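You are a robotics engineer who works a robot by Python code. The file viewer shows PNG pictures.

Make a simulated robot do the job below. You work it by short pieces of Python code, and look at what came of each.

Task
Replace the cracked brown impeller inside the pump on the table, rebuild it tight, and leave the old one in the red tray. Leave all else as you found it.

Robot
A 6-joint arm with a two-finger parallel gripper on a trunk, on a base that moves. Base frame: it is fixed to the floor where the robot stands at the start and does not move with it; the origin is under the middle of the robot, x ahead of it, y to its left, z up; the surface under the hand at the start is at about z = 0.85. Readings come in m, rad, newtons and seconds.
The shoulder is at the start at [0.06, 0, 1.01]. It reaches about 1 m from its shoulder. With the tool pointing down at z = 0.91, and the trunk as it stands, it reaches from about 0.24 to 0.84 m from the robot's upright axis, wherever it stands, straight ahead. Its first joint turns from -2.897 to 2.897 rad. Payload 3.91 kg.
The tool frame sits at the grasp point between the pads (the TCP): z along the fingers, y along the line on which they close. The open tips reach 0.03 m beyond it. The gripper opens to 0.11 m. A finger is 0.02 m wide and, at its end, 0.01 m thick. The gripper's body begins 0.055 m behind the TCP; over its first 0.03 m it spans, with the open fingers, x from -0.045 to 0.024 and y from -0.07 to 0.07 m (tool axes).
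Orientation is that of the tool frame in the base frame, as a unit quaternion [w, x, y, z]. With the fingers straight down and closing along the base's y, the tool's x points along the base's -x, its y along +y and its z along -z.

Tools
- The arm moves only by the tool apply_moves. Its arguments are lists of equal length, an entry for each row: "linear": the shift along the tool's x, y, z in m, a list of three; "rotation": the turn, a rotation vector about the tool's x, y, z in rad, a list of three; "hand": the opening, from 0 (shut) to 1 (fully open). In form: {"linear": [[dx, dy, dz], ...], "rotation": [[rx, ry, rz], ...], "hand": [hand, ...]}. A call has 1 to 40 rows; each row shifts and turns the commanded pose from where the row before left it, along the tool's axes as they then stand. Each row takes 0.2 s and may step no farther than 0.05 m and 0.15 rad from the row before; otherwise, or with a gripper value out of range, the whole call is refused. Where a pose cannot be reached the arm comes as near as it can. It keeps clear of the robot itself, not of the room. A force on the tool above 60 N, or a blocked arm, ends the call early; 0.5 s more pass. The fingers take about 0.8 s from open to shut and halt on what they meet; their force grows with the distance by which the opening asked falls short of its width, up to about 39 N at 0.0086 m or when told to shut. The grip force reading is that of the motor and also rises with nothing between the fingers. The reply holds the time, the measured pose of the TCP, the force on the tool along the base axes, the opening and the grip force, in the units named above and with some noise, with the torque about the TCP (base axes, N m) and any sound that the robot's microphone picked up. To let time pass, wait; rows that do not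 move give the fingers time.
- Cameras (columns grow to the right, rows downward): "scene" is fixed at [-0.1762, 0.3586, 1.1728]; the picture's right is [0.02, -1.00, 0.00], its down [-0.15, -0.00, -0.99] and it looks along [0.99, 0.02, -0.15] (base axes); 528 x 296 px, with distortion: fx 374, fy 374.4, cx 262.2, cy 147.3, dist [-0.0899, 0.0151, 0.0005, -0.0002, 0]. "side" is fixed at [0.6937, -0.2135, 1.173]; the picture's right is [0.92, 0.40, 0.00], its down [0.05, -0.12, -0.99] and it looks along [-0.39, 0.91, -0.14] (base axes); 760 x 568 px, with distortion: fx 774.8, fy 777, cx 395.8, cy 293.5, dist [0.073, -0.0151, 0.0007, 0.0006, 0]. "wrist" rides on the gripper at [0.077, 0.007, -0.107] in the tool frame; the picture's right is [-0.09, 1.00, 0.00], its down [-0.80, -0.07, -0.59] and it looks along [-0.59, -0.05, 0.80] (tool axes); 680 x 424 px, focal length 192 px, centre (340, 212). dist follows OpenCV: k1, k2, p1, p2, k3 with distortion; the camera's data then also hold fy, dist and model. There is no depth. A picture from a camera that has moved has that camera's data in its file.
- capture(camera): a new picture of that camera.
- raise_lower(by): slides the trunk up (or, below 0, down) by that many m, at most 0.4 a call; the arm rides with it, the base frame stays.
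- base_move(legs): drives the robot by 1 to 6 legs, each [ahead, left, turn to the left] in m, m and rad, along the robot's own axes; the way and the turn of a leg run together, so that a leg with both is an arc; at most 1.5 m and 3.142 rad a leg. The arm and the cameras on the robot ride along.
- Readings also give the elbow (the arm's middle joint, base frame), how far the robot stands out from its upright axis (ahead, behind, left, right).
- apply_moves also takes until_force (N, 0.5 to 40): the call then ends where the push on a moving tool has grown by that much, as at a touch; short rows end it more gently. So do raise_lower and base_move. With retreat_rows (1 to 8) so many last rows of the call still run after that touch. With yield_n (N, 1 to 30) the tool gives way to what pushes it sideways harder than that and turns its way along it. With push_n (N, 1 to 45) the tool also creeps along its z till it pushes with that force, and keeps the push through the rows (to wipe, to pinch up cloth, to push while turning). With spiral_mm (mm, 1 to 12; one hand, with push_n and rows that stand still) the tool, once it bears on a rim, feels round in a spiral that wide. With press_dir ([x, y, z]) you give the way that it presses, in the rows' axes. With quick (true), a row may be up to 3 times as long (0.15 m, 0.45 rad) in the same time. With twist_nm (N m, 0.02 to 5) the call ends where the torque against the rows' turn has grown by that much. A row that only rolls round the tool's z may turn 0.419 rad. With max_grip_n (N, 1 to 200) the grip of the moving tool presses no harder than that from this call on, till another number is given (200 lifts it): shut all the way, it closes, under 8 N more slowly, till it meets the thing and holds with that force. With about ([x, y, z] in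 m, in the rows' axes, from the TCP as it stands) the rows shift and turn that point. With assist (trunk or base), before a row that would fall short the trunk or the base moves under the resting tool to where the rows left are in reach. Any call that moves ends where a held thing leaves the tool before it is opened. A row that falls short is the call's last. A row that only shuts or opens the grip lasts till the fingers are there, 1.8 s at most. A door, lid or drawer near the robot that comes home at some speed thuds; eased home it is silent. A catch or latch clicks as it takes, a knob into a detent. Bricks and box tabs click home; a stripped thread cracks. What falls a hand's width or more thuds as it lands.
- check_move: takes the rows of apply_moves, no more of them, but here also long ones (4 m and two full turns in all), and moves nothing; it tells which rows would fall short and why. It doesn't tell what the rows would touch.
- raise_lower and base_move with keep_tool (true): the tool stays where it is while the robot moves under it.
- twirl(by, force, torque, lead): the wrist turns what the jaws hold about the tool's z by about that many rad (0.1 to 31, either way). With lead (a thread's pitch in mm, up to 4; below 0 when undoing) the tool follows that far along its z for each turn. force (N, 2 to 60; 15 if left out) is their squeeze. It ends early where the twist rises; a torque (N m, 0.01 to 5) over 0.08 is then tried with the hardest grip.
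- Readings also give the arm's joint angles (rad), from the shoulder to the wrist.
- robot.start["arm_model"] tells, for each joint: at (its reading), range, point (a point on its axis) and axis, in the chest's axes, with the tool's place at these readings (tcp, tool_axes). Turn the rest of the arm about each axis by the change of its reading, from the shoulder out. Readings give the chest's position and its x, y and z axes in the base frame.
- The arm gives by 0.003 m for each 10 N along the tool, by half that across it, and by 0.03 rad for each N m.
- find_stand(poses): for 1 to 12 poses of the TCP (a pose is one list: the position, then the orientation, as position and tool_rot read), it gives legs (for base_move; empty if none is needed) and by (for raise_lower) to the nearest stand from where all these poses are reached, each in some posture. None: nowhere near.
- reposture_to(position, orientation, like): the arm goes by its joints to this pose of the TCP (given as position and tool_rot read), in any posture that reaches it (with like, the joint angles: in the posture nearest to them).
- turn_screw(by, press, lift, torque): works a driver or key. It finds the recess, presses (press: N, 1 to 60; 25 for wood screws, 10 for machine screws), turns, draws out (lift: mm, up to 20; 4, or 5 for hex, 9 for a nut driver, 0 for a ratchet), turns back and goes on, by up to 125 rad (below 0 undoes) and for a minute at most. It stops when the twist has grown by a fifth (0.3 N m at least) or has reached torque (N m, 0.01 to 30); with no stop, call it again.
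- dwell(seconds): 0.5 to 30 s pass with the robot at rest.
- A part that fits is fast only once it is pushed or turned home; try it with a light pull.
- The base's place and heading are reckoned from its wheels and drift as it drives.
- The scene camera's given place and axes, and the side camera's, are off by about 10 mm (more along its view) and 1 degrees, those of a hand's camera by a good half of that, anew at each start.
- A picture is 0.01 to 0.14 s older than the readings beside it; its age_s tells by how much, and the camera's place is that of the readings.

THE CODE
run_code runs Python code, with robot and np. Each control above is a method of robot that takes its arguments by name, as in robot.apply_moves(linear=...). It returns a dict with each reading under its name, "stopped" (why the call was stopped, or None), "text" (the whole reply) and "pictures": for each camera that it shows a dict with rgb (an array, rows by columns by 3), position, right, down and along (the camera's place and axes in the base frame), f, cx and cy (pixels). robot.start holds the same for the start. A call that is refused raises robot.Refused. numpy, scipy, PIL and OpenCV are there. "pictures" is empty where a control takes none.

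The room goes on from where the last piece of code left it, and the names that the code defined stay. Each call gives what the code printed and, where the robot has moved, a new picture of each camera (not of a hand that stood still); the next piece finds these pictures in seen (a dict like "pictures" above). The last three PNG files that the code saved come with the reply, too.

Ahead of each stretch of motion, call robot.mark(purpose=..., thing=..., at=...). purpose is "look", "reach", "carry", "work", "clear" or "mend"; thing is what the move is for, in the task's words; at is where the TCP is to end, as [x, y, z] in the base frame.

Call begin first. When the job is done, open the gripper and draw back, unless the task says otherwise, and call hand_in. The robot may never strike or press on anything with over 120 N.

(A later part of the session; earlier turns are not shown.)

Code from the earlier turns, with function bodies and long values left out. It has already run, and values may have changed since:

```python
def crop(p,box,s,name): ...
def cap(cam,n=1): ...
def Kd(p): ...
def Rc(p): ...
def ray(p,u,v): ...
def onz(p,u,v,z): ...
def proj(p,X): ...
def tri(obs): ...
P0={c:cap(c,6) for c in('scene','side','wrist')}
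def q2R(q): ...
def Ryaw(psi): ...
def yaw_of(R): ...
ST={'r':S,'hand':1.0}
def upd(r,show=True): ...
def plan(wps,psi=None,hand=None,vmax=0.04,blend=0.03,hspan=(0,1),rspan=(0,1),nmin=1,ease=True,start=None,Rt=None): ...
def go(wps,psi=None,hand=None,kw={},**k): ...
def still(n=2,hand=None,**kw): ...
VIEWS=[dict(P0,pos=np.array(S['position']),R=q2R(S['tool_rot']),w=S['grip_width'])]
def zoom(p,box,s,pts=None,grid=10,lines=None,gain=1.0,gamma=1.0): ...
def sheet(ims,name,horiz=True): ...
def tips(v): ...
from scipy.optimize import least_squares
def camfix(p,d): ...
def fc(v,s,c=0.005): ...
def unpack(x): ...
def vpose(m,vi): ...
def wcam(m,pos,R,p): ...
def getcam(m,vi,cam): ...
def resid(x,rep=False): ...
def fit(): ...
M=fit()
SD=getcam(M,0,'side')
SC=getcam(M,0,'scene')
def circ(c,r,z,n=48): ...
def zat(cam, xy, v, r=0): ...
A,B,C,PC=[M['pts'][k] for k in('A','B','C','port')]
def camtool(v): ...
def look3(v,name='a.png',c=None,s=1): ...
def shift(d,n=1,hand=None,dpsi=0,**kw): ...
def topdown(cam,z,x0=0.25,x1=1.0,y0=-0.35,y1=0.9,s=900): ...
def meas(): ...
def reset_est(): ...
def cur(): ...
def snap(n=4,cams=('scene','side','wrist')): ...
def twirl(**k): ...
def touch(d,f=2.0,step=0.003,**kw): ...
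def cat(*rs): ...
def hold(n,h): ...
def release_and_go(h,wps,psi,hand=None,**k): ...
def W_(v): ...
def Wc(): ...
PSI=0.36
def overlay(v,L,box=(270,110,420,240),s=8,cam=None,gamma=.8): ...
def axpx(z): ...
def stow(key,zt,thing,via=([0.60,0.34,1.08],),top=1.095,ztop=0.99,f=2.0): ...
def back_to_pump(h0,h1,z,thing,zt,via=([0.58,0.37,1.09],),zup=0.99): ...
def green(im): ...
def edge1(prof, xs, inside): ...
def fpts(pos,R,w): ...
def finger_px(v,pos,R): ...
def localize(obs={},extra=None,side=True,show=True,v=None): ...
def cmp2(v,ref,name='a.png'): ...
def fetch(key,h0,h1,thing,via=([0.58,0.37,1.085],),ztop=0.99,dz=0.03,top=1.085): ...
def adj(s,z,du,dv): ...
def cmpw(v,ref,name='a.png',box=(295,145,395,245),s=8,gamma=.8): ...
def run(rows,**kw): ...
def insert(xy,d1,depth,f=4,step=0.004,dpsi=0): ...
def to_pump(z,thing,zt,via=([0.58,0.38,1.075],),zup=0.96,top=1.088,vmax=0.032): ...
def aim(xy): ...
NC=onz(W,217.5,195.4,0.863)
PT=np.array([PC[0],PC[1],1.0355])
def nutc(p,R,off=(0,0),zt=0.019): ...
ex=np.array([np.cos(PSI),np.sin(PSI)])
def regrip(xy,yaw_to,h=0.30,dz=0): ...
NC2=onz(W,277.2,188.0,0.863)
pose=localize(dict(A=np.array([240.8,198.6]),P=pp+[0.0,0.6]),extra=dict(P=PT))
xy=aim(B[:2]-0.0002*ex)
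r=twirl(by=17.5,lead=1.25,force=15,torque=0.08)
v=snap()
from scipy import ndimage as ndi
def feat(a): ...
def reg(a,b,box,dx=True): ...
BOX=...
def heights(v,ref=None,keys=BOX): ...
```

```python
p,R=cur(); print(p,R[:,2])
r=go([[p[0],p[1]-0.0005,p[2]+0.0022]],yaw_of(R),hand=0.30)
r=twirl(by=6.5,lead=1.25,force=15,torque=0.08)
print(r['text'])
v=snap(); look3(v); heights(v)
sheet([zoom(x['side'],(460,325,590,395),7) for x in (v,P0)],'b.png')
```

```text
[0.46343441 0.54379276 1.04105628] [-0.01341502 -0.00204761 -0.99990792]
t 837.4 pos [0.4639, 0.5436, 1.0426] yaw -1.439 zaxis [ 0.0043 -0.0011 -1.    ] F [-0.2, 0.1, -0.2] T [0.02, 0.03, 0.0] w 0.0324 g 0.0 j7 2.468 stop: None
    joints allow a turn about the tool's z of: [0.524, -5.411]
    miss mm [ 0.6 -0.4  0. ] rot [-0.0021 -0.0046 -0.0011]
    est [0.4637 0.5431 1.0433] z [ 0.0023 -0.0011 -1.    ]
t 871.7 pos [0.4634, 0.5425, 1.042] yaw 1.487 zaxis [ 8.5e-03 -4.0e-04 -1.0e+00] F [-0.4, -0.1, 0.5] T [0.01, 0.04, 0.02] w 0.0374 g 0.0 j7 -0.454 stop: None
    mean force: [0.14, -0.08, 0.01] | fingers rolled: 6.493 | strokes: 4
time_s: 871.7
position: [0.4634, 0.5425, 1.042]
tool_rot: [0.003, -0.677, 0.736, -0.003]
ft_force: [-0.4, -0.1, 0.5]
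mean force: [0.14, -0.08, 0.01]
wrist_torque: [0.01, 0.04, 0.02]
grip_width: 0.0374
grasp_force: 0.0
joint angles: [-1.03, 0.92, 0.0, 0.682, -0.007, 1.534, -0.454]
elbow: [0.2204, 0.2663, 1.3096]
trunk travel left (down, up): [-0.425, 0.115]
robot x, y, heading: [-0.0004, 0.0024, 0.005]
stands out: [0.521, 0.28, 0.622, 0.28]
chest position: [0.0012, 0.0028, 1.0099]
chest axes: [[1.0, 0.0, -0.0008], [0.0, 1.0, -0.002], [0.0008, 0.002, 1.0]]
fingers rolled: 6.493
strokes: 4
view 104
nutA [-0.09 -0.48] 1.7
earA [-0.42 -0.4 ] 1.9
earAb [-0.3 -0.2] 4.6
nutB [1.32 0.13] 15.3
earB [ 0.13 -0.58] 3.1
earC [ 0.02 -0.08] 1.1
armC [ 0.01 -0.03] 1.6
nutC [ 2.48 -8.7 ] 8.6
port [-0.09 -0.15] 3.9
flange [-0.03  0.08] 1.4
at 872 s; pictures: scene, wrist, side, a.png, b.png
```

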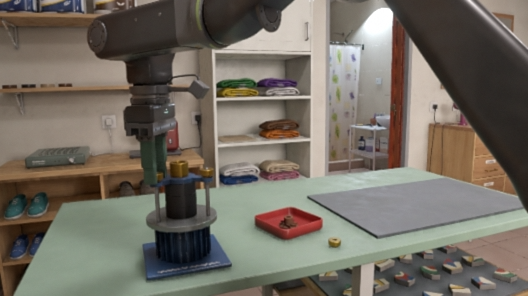

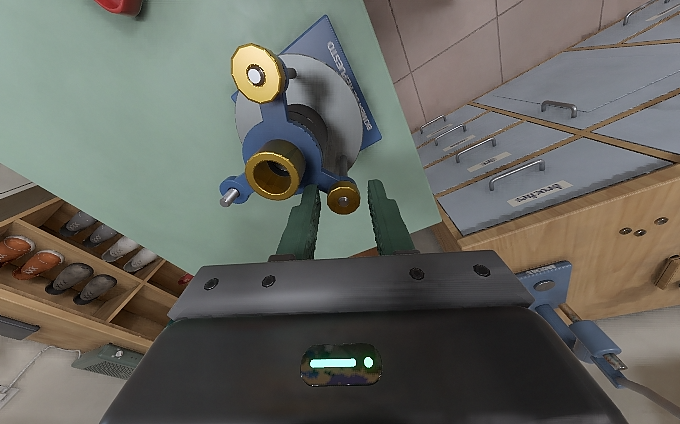

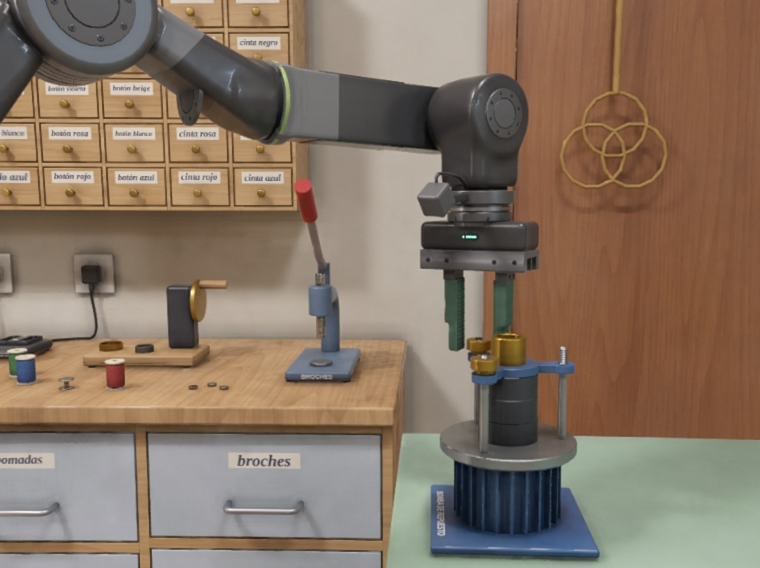

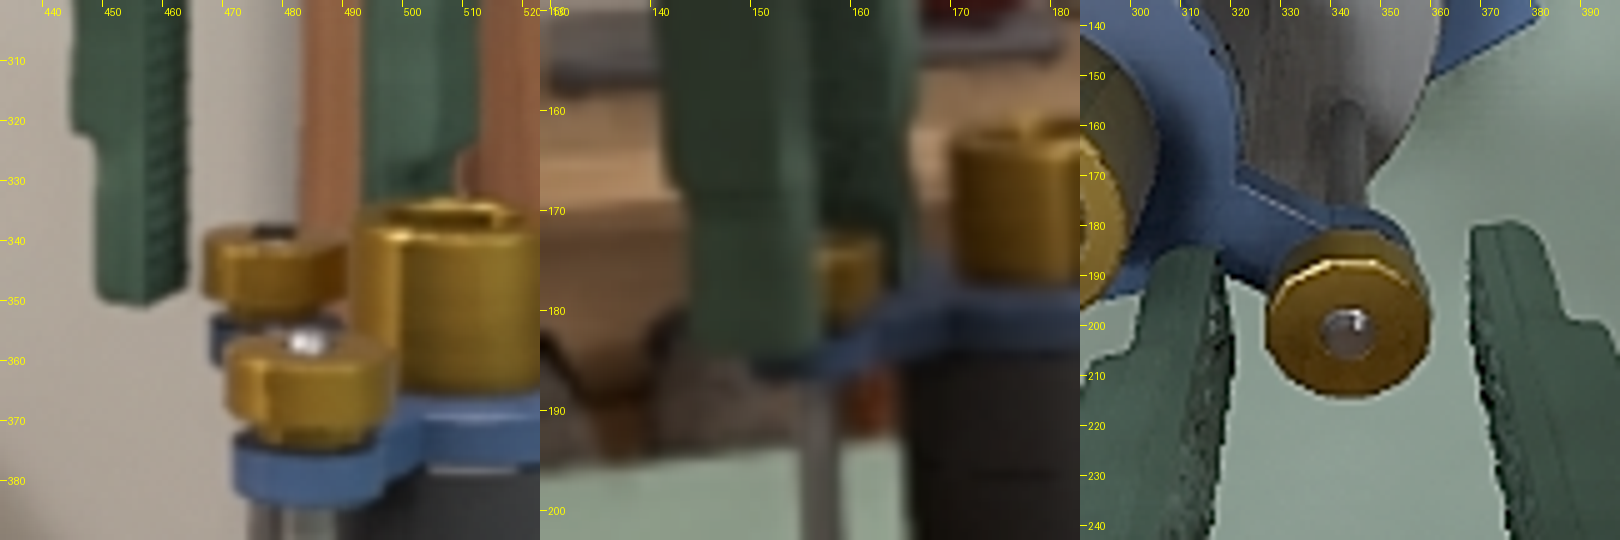

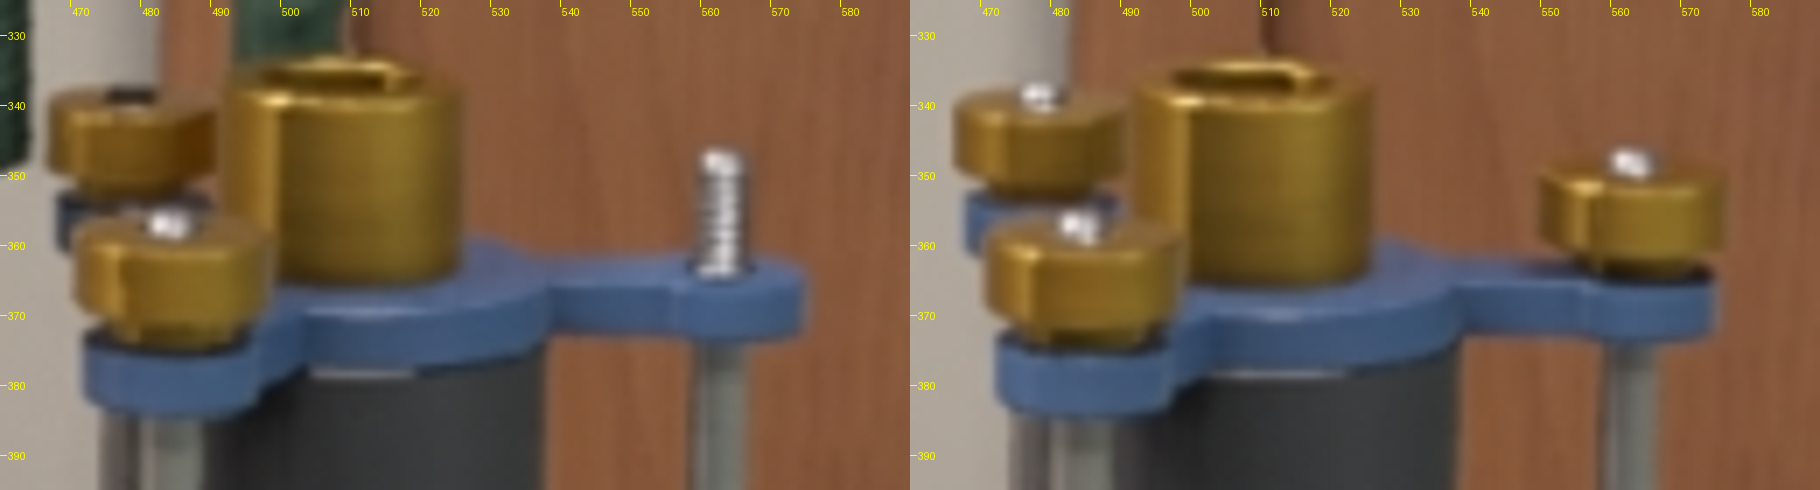

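```python
BOX['nutB']=(465,334,473,351)
print(reg(v['side']['rgb'],P0['side']['rgb'],BOX['nutB']))
p,R=cur(); s=(NC+NC2)/2+np.r_[0.0005*ex,0]
robot.mark(purpose='reach',thing='third thumb nut',at=[round(s[0],4),round(s[1],4),0.881])
r=go([[p[0],p[1],1.09],[s[0],s[1],1.08],[s[0],s[1],0.905]],PSI,hand=0.38,vmax=0.047,blend=[0.02,0.11],hspan=(0.3,0.7),rspan=(0.1,0.75))
v=snap()
L=[circ(x,0.0128,0.863) for x in (NC2,)]+[circ(x,0.0045,0.863) for x in (NC2,)]
sheet([overlay(v,L,box=(300,155,385,215),s=14)],'a.png')
```

```text
(array([ 0.31, -0.14]), np.float64(5.0))
t 875.1 pos [0.5474, 0.2134, 0.9042] yaw 0.356 zaxis [ 0.0016  0.0023 -1.    ] F [0.2, -0.3, 0.4] T [0.0, 0.01, 0.0] w 0.0413 g 0.1 j7 0.176 stop: None
    joints allow a turn about the tool's z of: [2.793, -3.142]
    miss mm [-2.8 -0.5 -1.1] rot [ 0.0026 -0.0021 -0.0022]
    est [0.5483 0.2134 0.9043] z [ 0.0011  0.0013 -1.    ]
view 105
at 875 s; pictures: scene, wrist, side, a.png
```

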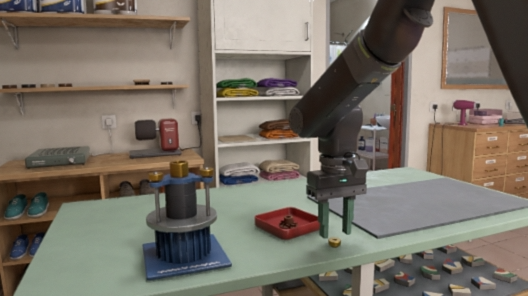

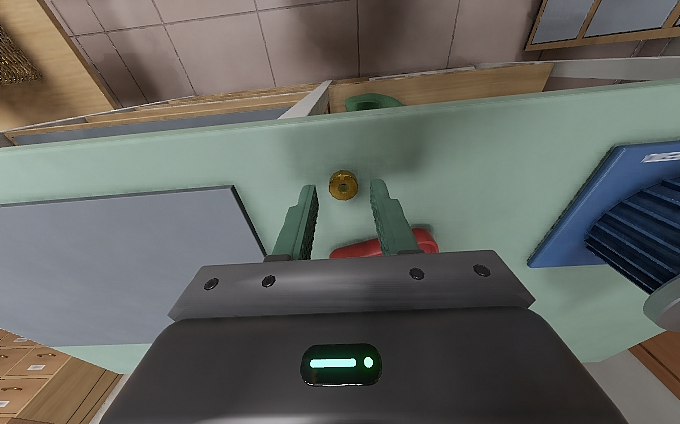

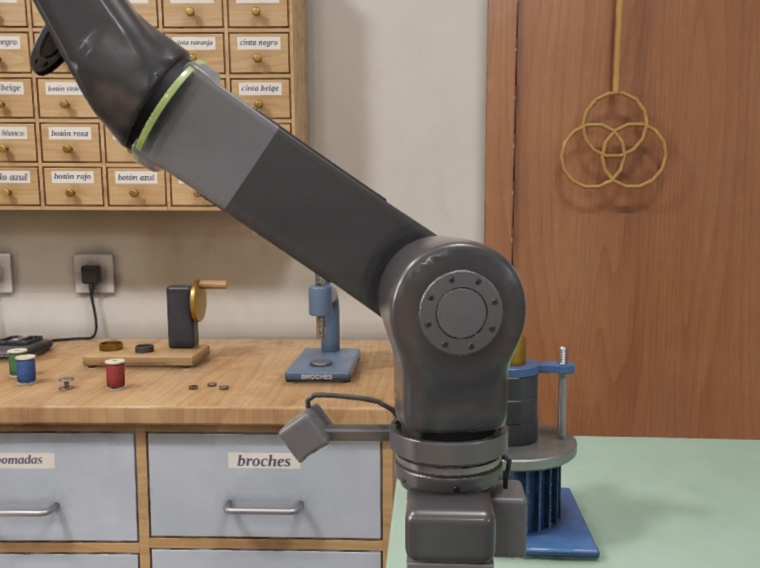

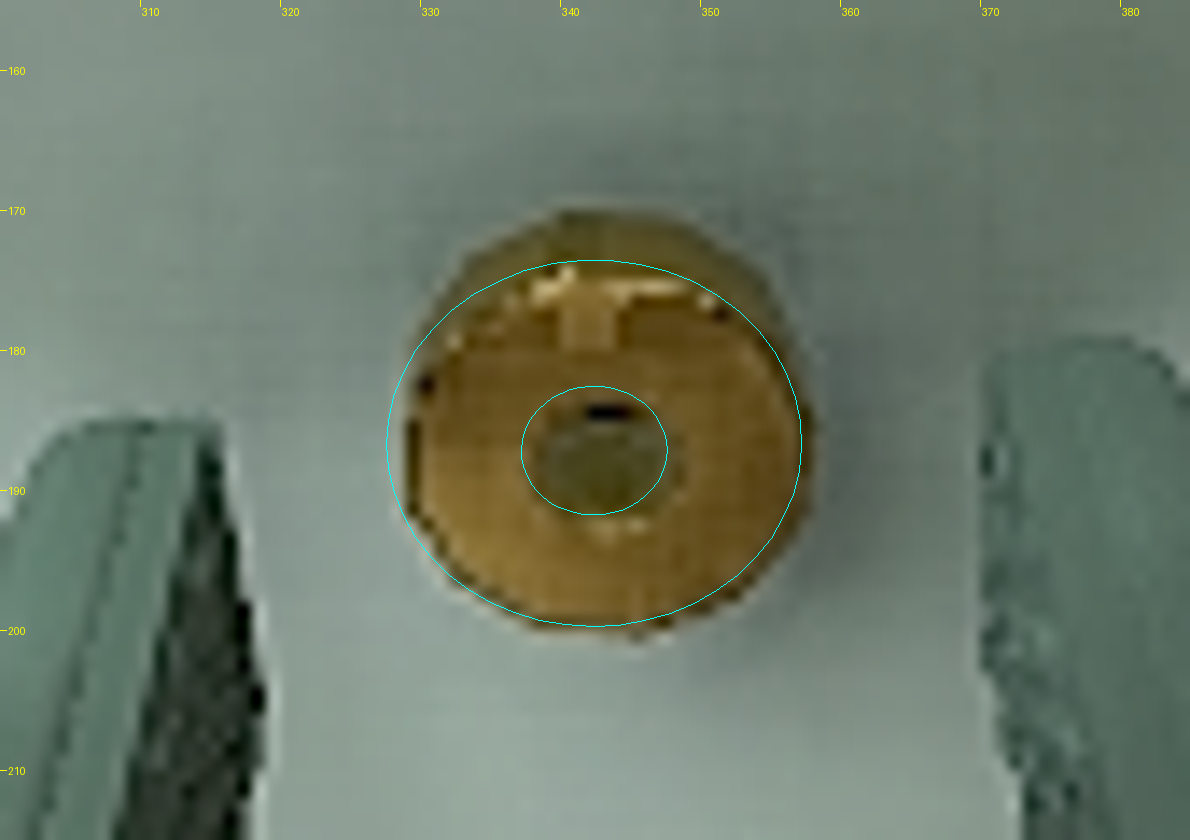

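```python
W=Wc()
NC3=onz(W,343.4,188.0,0.863); print(NC3)
xy=aim(NC3[:2]+0.0005*ex)
go([[xy[0],xy[1],0.8816]],PSI,hand=0.33,vmax=0.012)
r=still(1,hand=0.0,max_grip_n=25)
v=snap(); cmpw(v,VIEWS[100])
```

```text
[0.5502393  0.21394958 0.863     ]
correction mm [1.9  1.09]
t 876.2 pos [0.5505, 0.215, 0.883] yaw 0.360 zaxis [-2.e-03 -4.e-04 -1.e+00] F [0.3, 0.4, 0.1] T [-0.02, 0.03, 0.02] w 0.0386 g 0.1 j7 0.178 stop: None
    joints allow a turn about the tool's z of: [2.793, -3.142]
    miss mm [0.7 0.2 1.6] rot [ 0.0004  0.0012 -0.0008]
    est [0.5505 0.2146 0.8823] z [-4.e-04  1.e-04 -1.e+00]
t 877.6 pos [0.5511, 0.216, 0.884] yaw 0.358 zaxis [ 0.0027 -0.0036 -1.    ] F [-0.1, 0.0, -0.2] T [0.01, 0.03, 0.02] w 0.0235 g 22.3 j7 0.185 stop: None
    mean force: [0.15, -0.33, 0.25] | joints allow a turn about the tool's z of: [2.793, -3.142]
    miss mm [0.4 1.5 1. ] rot [-0.0034 -0.0041 -0.0007]
    est [0.5506 0.215  0.8826] z [ 6.e-04 -7.e-04 -1.e+00]
view 106
at 878 s; pictures: scene, wrist, side, a.png
```

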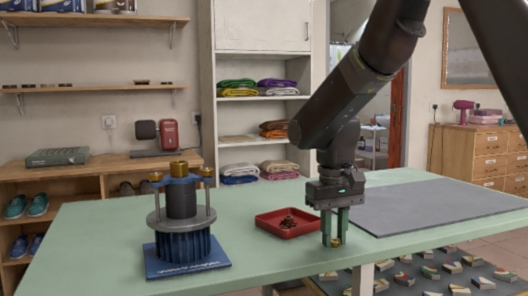

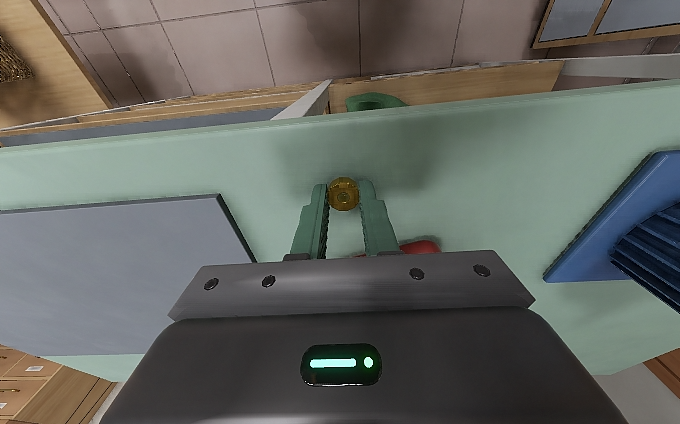

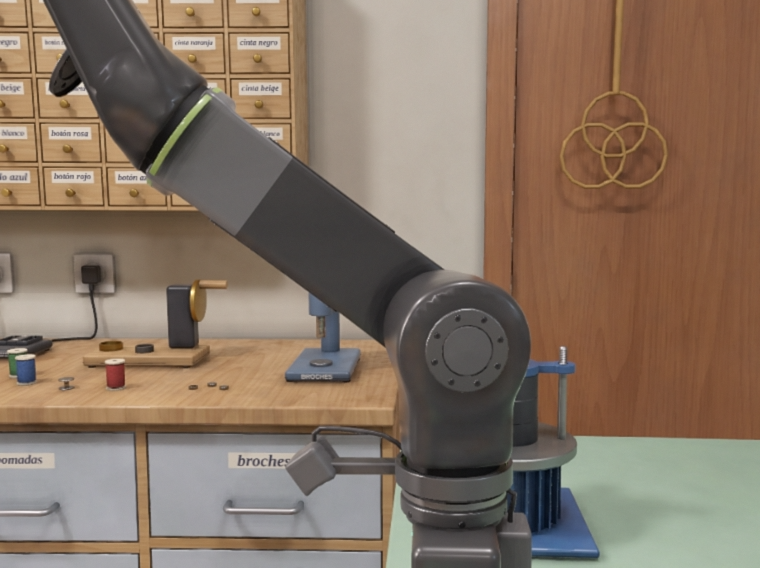

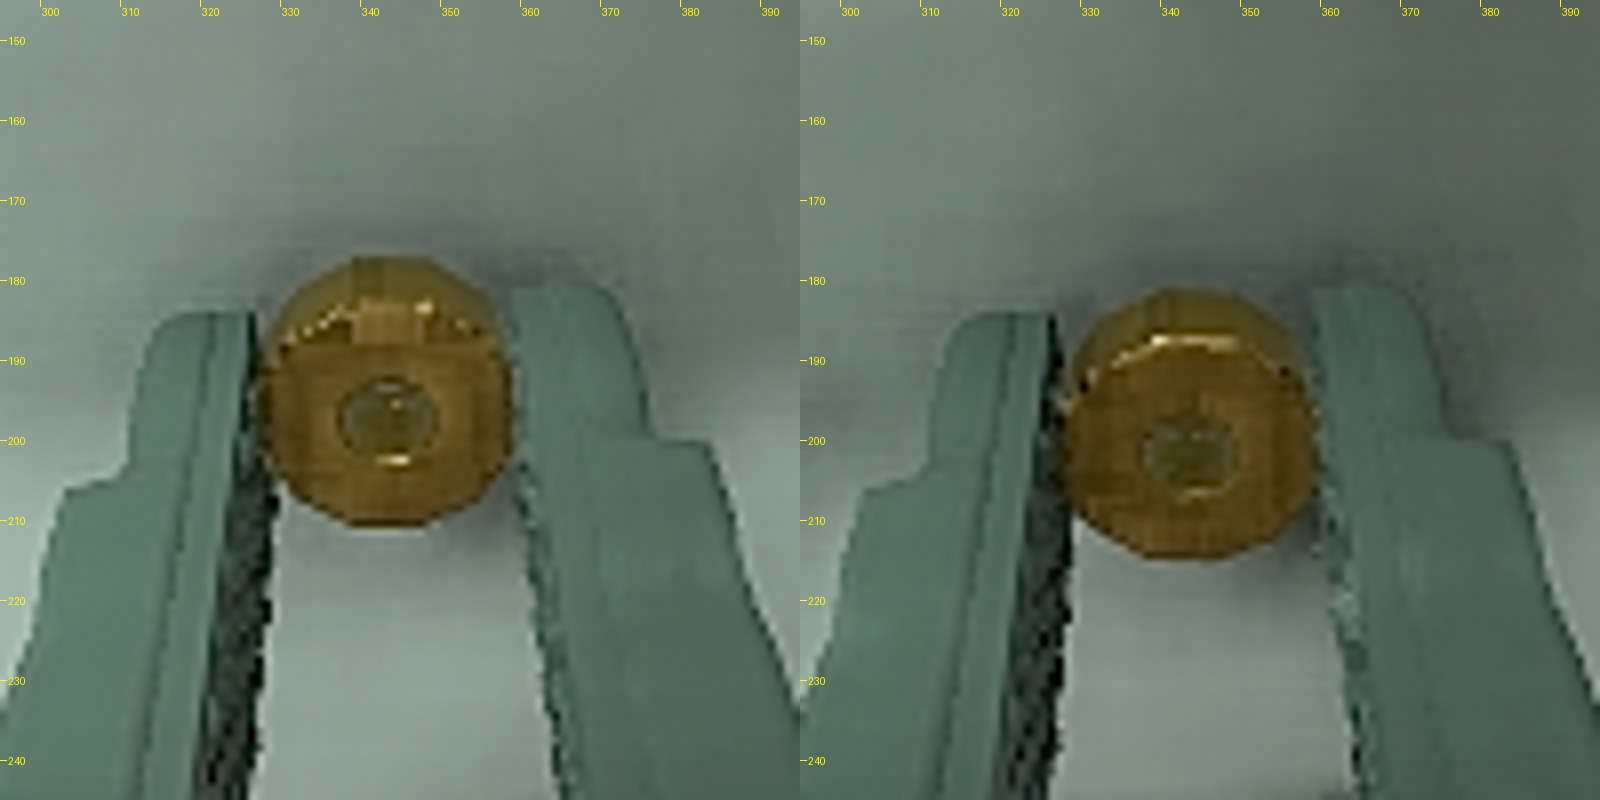

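```python
p,R=cur()
robot.mark(purpose='carry',thing='third thumb nut',at=[0.553,0.5297,1.049])
t=C[:2]+0.0015*ex
r=go([[p[0],p[1],1.085],[t[0],t[1],1.083],[t[0],t[1],1.067]],PSI,vmax=0.04,blend=[0.10,0.012])
v=snap(); look3(v); heights(v)
W=Wc(); print({k:proj(W,x)[0].round(1) for k,x in dict(A=A,B=B,C=C,P=PT).items()})
overlay(v,[circ(x,0.004,x[2]) for x in (A,B,C)]+[circ(PC,0.0165,1.0355)],box=(260,40,430,220),s=7).save('b.png')
```

```text
t 881.0 pos [0.5555, 0.5305, 1.0666] yaw 0.358 zaxis [ 0.0043 -0.0013 -1.    ] F [-0.6, 0.4, -0.9] T [0.01, 0.02, -0.01] w 0.0235 g 22.7 j7 0.55 stop: None
    joints allow a turn about the tool's z of: [2.443, -3.491]
    miss mm [ 2.9  0.7 -0.6] rot [-0.0003 -0.0035 -0.0011]
    est [0.5552 0.5302 1.0666] z [ 9.e-04 -1.e-04 -1.e+00]
view 107
nutA [-0.02 -0.47] 1.8
earA [-0.39 -0.41] 2.0
earAb [-0.24 -0.17] 6.1
nutB [ 0.33 -0.13] 5.4
earB [ 0.17 -0.35] 2.0
earC [ 0.13 -0.16] 2.4
armC [ 0.26 -0.16] 3.6
nutC [-1.19 -1.57] 8.4
port [-0.24 -0.34] 6.1
flange [-0.02  0.03] 3.3
{'A': array([261. ,  76.3]), 'B': array([408.4,  59.3]), 'C': array([343.4, 182.6]), 'P': array([337. , 117.9])}
at 881 s; pictures: scene, wrist, side, a.png, b.png
```

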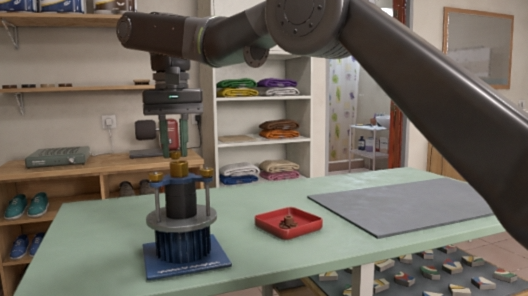

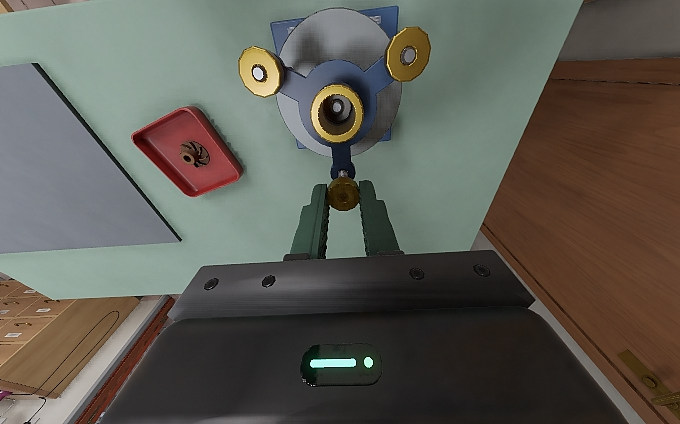

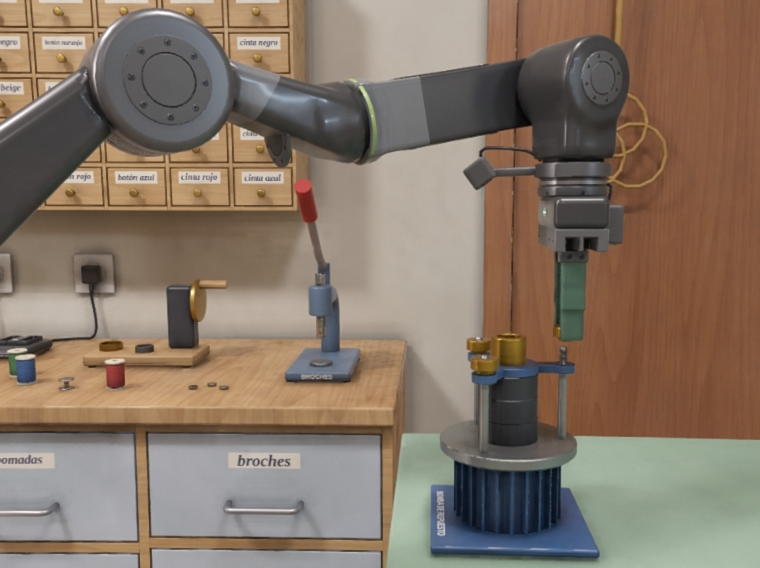

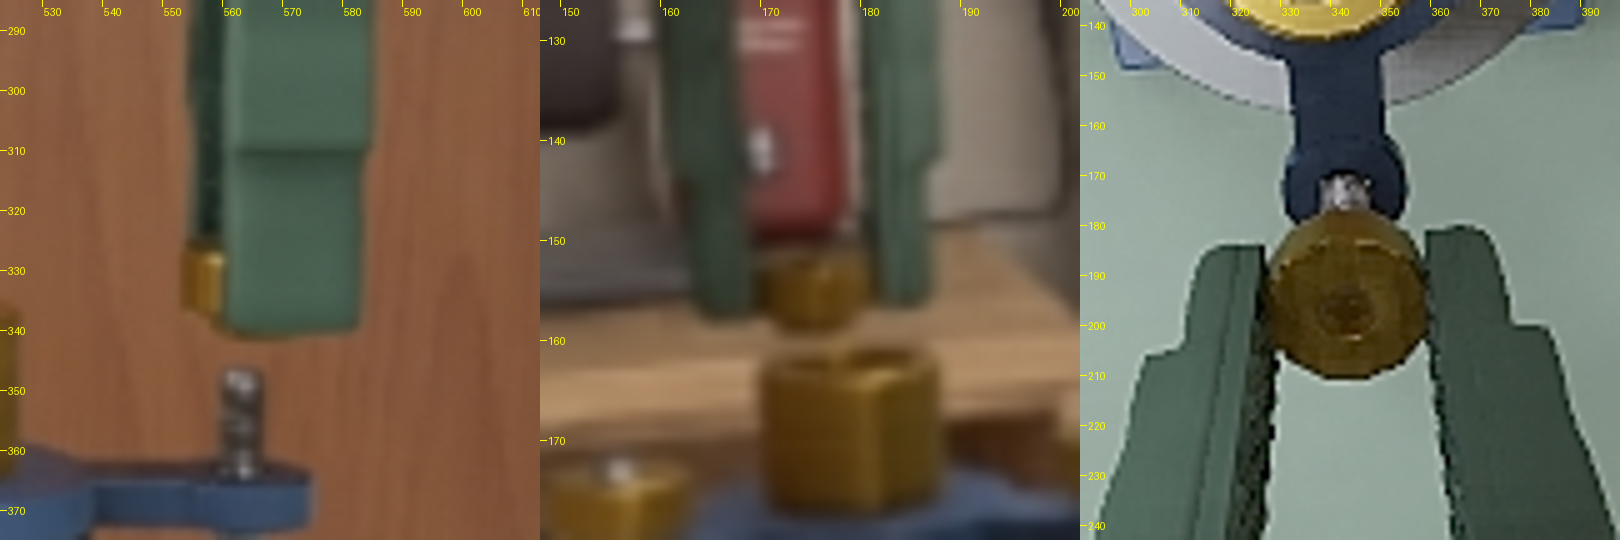

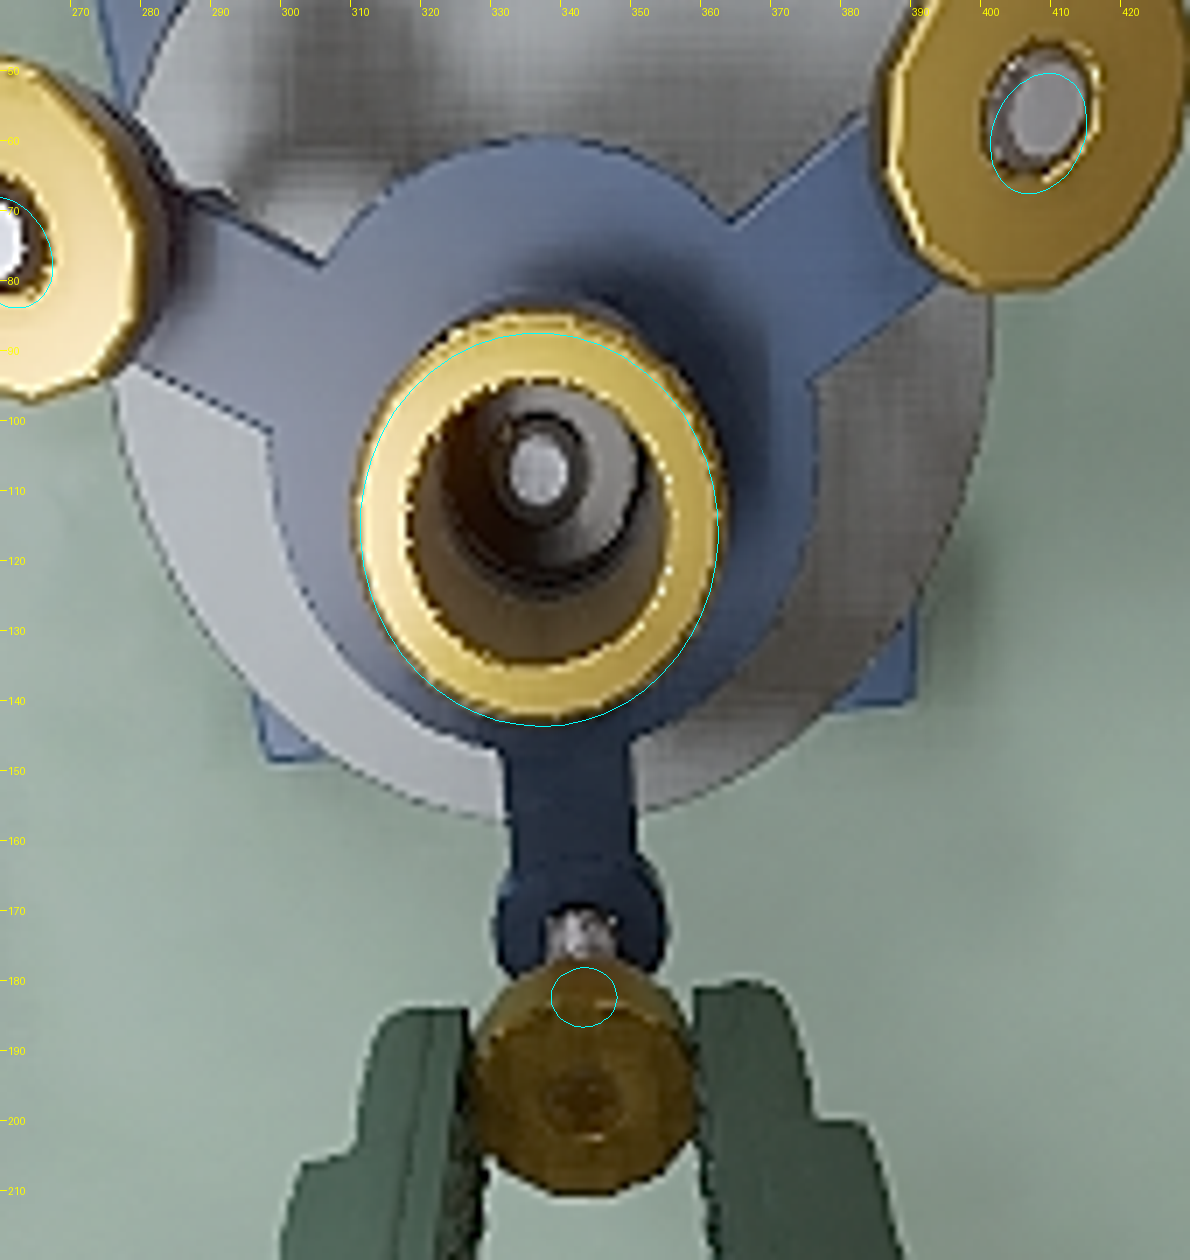

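```python
zoom(v['wrist'],(240,50,290,100),12,grid=5).save('b.png')
W=Wc(); pp=proj(W,PT)[0]
pose=localize(dict(A=np.array([259.3,74.0]),B=np.array([409.2,55.8]),P=pp+[0.0,-2.0]),extra=dict(P=PT))
p,R=pose
print(R[:,2], p+R@np.array([0,0,0.03]), C)
v=VIEWS[-1]
Wp=wcam(M,p,R,v['wrist'])
L=nutc(p,R,(0.0014,0),0.0202)
sheet([zoom(v['wrist'],(315,165,375,225),12,lines=[proj(Wp,l) for l in L[:3]],gamma=.7),zoom(v['side'],(535,310,595,370),12,lines=[proj(SD,l) for l in L+[circ(C,0.004,C[2])]],gamma=.8),zoom(v['scene'],(160,142,190,172),18,lines=[proj(SC,l) for l in L+[circ(C,0.004,C[2])]],gamma=.7)],'a.png')
```

```text
loc shift mm [ 1.2  0.3 -0.8] rot [ 0.0009 -0.0024 -0.0026] res [ 0.3 -0.1 -0.2  0.3 -0.2  0.1  0.5  0.2] -> [0.5565 0.5305 1.0658]
[ 3.27620045e-03  7.90345697e-04 -9.99994321e-01] [0.55655041 0.53048345 1.03576092] [0.5519061  0.52916622 1.02566156]
at 881 s; pictures: b.png, a.png
```

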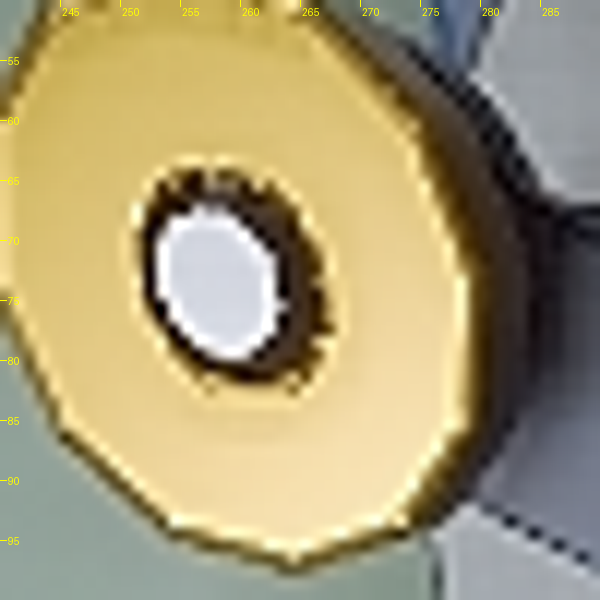

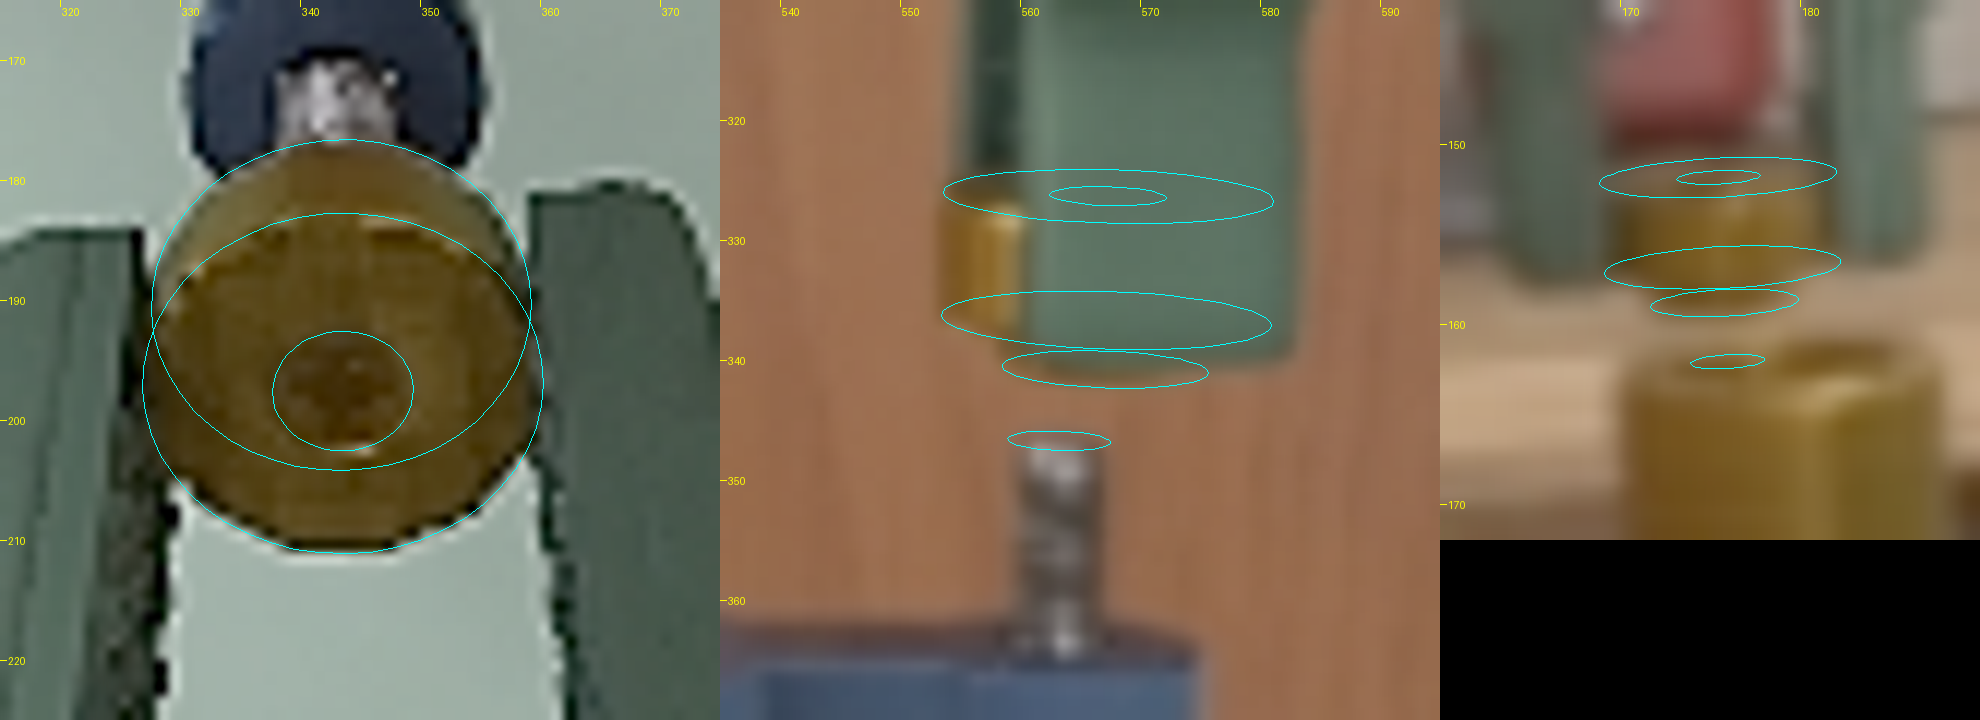

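```python
pose=localize(dict(A=np.array([258.7,73.7]),B=np.array([409.2,55.8]),P=pp+[0.0,-2.0]),extra=dict(P=PT))
ST['est']=pose
xy=aim(C[:2]+0.0014*ex)
r=insert(xy,0.001,0.021,f=3,step=0.003)
v=snap(); look3(v)
```

```text
loc shift mm [ 1.2  0.5 -1. ] rot [ 0.0016 -0.0032 -0.0016] res [ 0.6 -0.  -0.2  0.2 -0.4  0.   0.6  0.4] -> [0.5564 0.5306 1.0656]
correction mm [-3.21 -0.97]
t 883.2 pos [0.5537, 0.5306, 1.0542] yaw 0.358 zaxis [ 0.0066 -0.0029 -1.    ] F [2.5, -0.6, -0.1] T [0.03, -0.07, -0.01] w 0.0235 g 22.2 j7 0.553 stop: stopped in row 8: the force on the tool changed by as much as was asked; the commanded pose now lies on the row's line, as far along as the tool got
    joints allow a turn about the tool's z of: [2.443, -3.491] | stopped in row 8: the force on the tool changed by as much as was asked; the commanded pose now lies on the row's line, as far along as the tool got
    est [0.5533 0.5297 1.0541] z [ 0.0051 -0.0017 -1.    ]
view 108
at 883 s; pictures: scene, wrist, side, a.png
```

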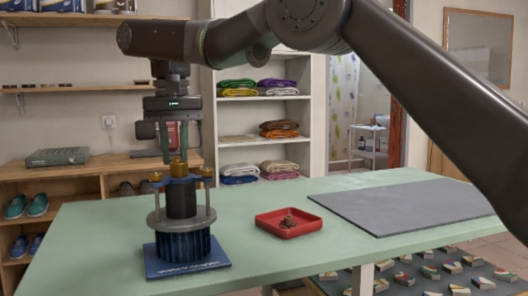

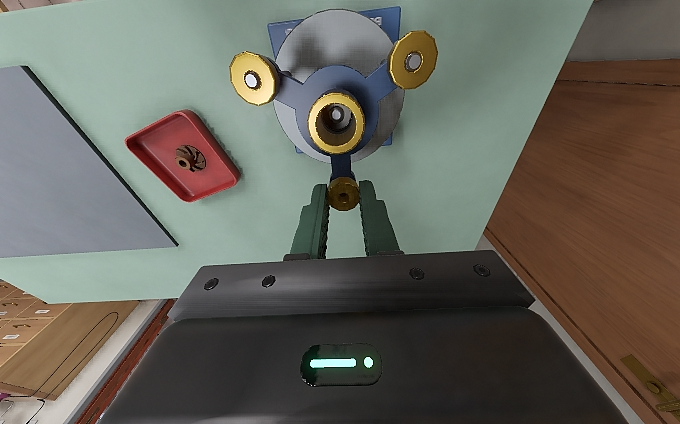

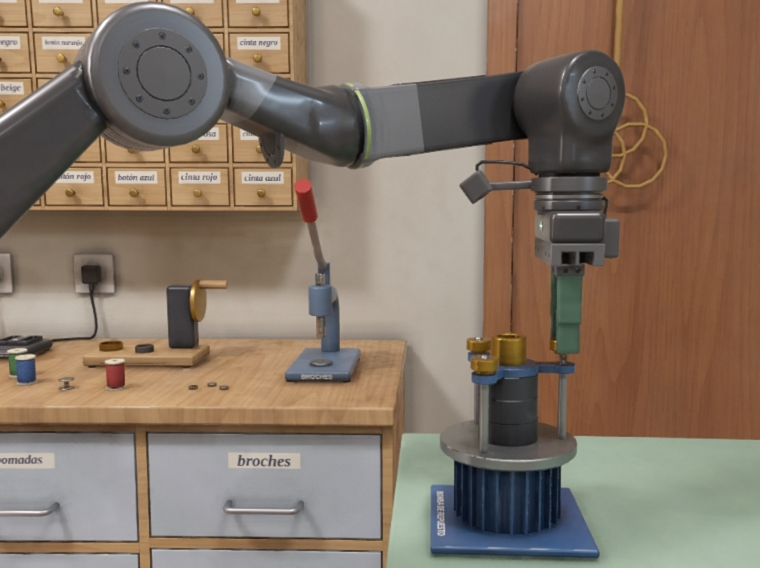

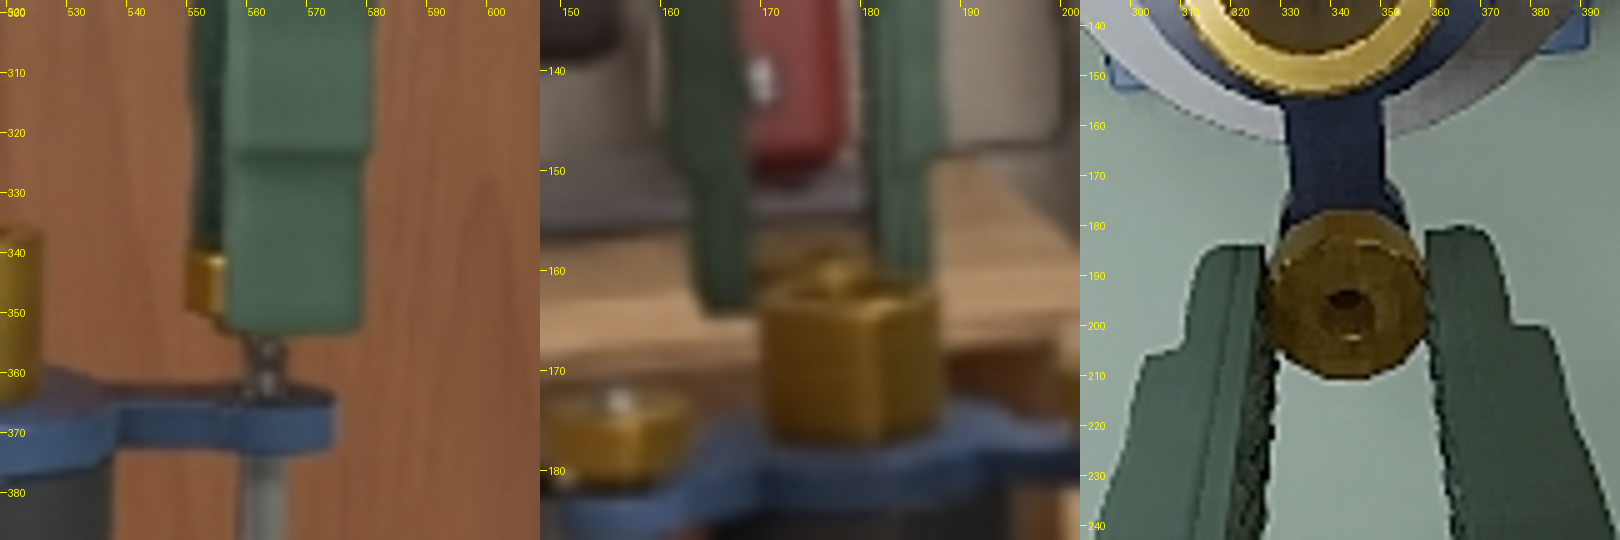

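```python
p,R=cur()
r=insert(p[:2]+[0.0004,-0.0001],0.001,0.007,f=4,step=0.002)
robot.mark(purpose='work',thing='third thumb nut',at=[0.552,0.529,1.043])
n=15
r=run(dict(linear=[[0,0,0]]*n,rotation=[[0,0,0.143]]*n,hand=[0.0]*n),about=[0.0014,0,0.025],push_n=3,twist_nm=0.15)
v=snap(); look3(v)
```

```text
t 884.7 pos [0.5527, 0.53, 1.0488] yaw 0.358 zaxis [ 0.0086 -0.0025 -1.    ] F [3.2, -0.5, 0.6] T [-0.02, -0.08, -0.01] w 0.0235 g 22.8 j7 0.553 stop: stopped in row 5: the force on the tool changed by as much as was asked; the commanded pose now lies on the row's line, as far along as the tool got
    joints allow a turn about the tool's z of: [2.443, -3.491] | stopped in row 5: the force on the tool changed by as much as was asked; the commanded pose now lies on the row's line, as far along as the tool got
    est [0.5537 0.5302 1.049 ] z [ 0.0077 -0.0015 -1.    ]
t 888.1 pos [0.5522, 0.5279, 1.049] yaw -1.786 zaxis [ 6.0e-04 -7.2e-03 -1.0e+00] F [0.4, -3.7, 2.0] T [0.06, -0.02, -0.01] w 0.0235 g 22.3 j7 2.698 stop: None
    joints allow a turn about the tool's z of: [0.175, -5.585]
    est [0.5528 0.5271 1.0485] z [ 6.0e-04 -6.9e-03 -1.0e+00]
view 109
at 888 s; pictures: scene, wrist, side, a.png
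```

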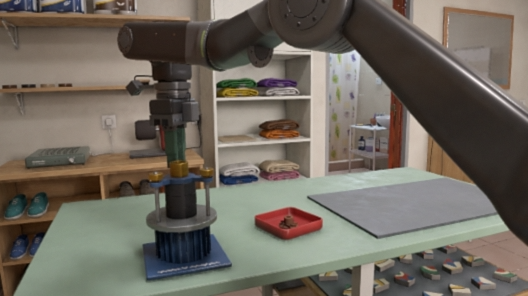

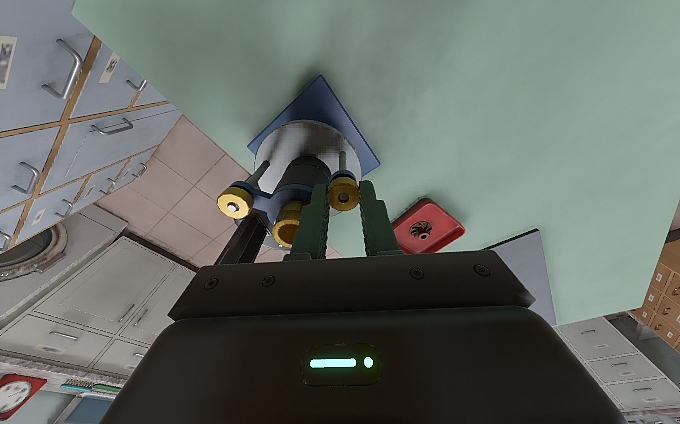

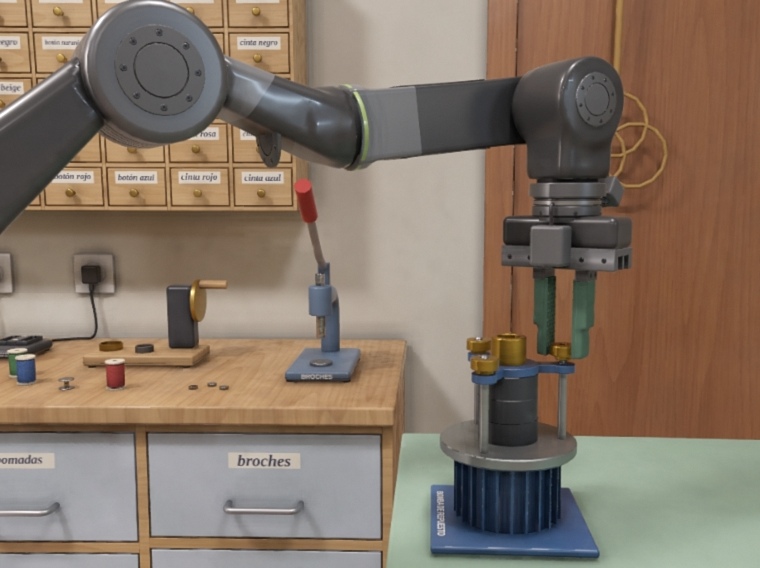

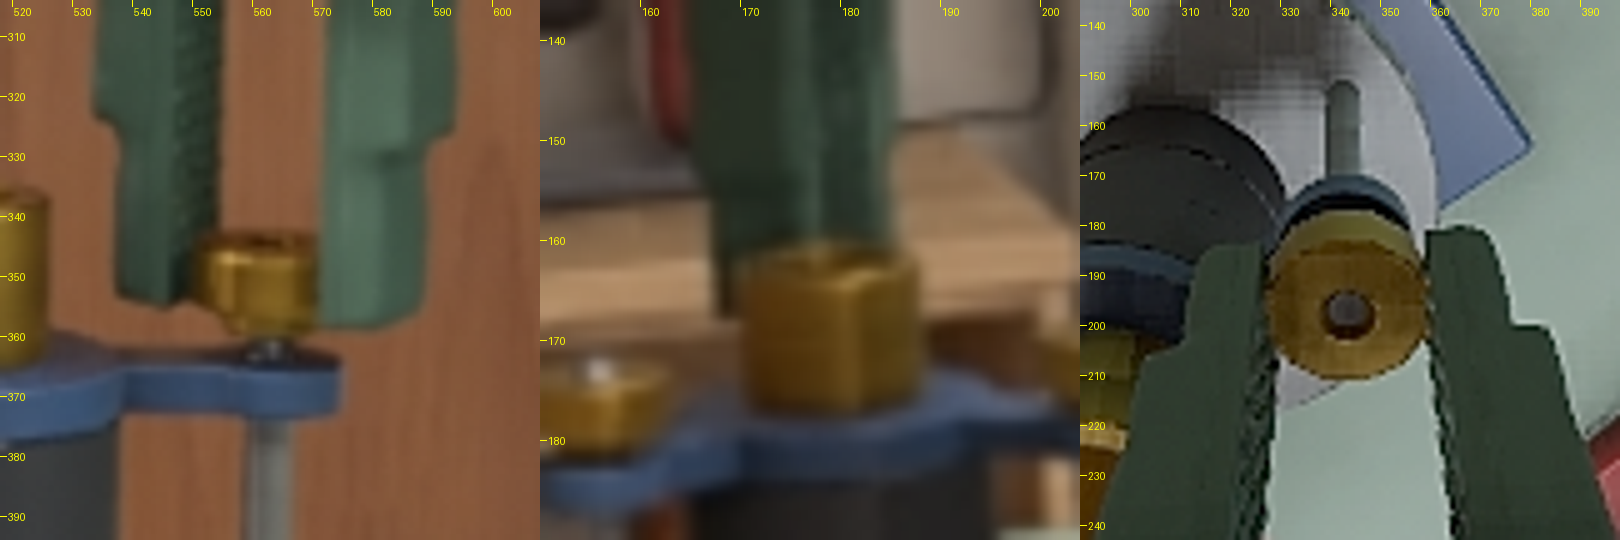

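```python
p,R=cur()
r=regrip(p[:2]+[0.0003,0.0009],0.85,dz=-0.0005)
v=snap(); look3(v); print(axpx(0.020))
```

```text
t 891.4 pos [0.5513, 0.53, 1.0477] yaw 0.849 zaxis [-0.0028 -0.0035 -1.    ] F [-0.3, 0.0, 0.7] T [0.01, -0.03, -0.04] w 0.0332 g 0.1 j7 0.065 stop: None
    joints allow a turn about the tool's z of: [2.793, -2.967]
    miss mm [-2.   1.7 -1.3] rot [ 0.0035  0.0022 -0.0003]
    est [0.5521 0.5289 1.0473] z [-5.0e-04 -5.1e-03 -1.0e+00]
view 110
[343.7 199.4]
at 891 s; pictures: scene, wrist, side, a.png
```

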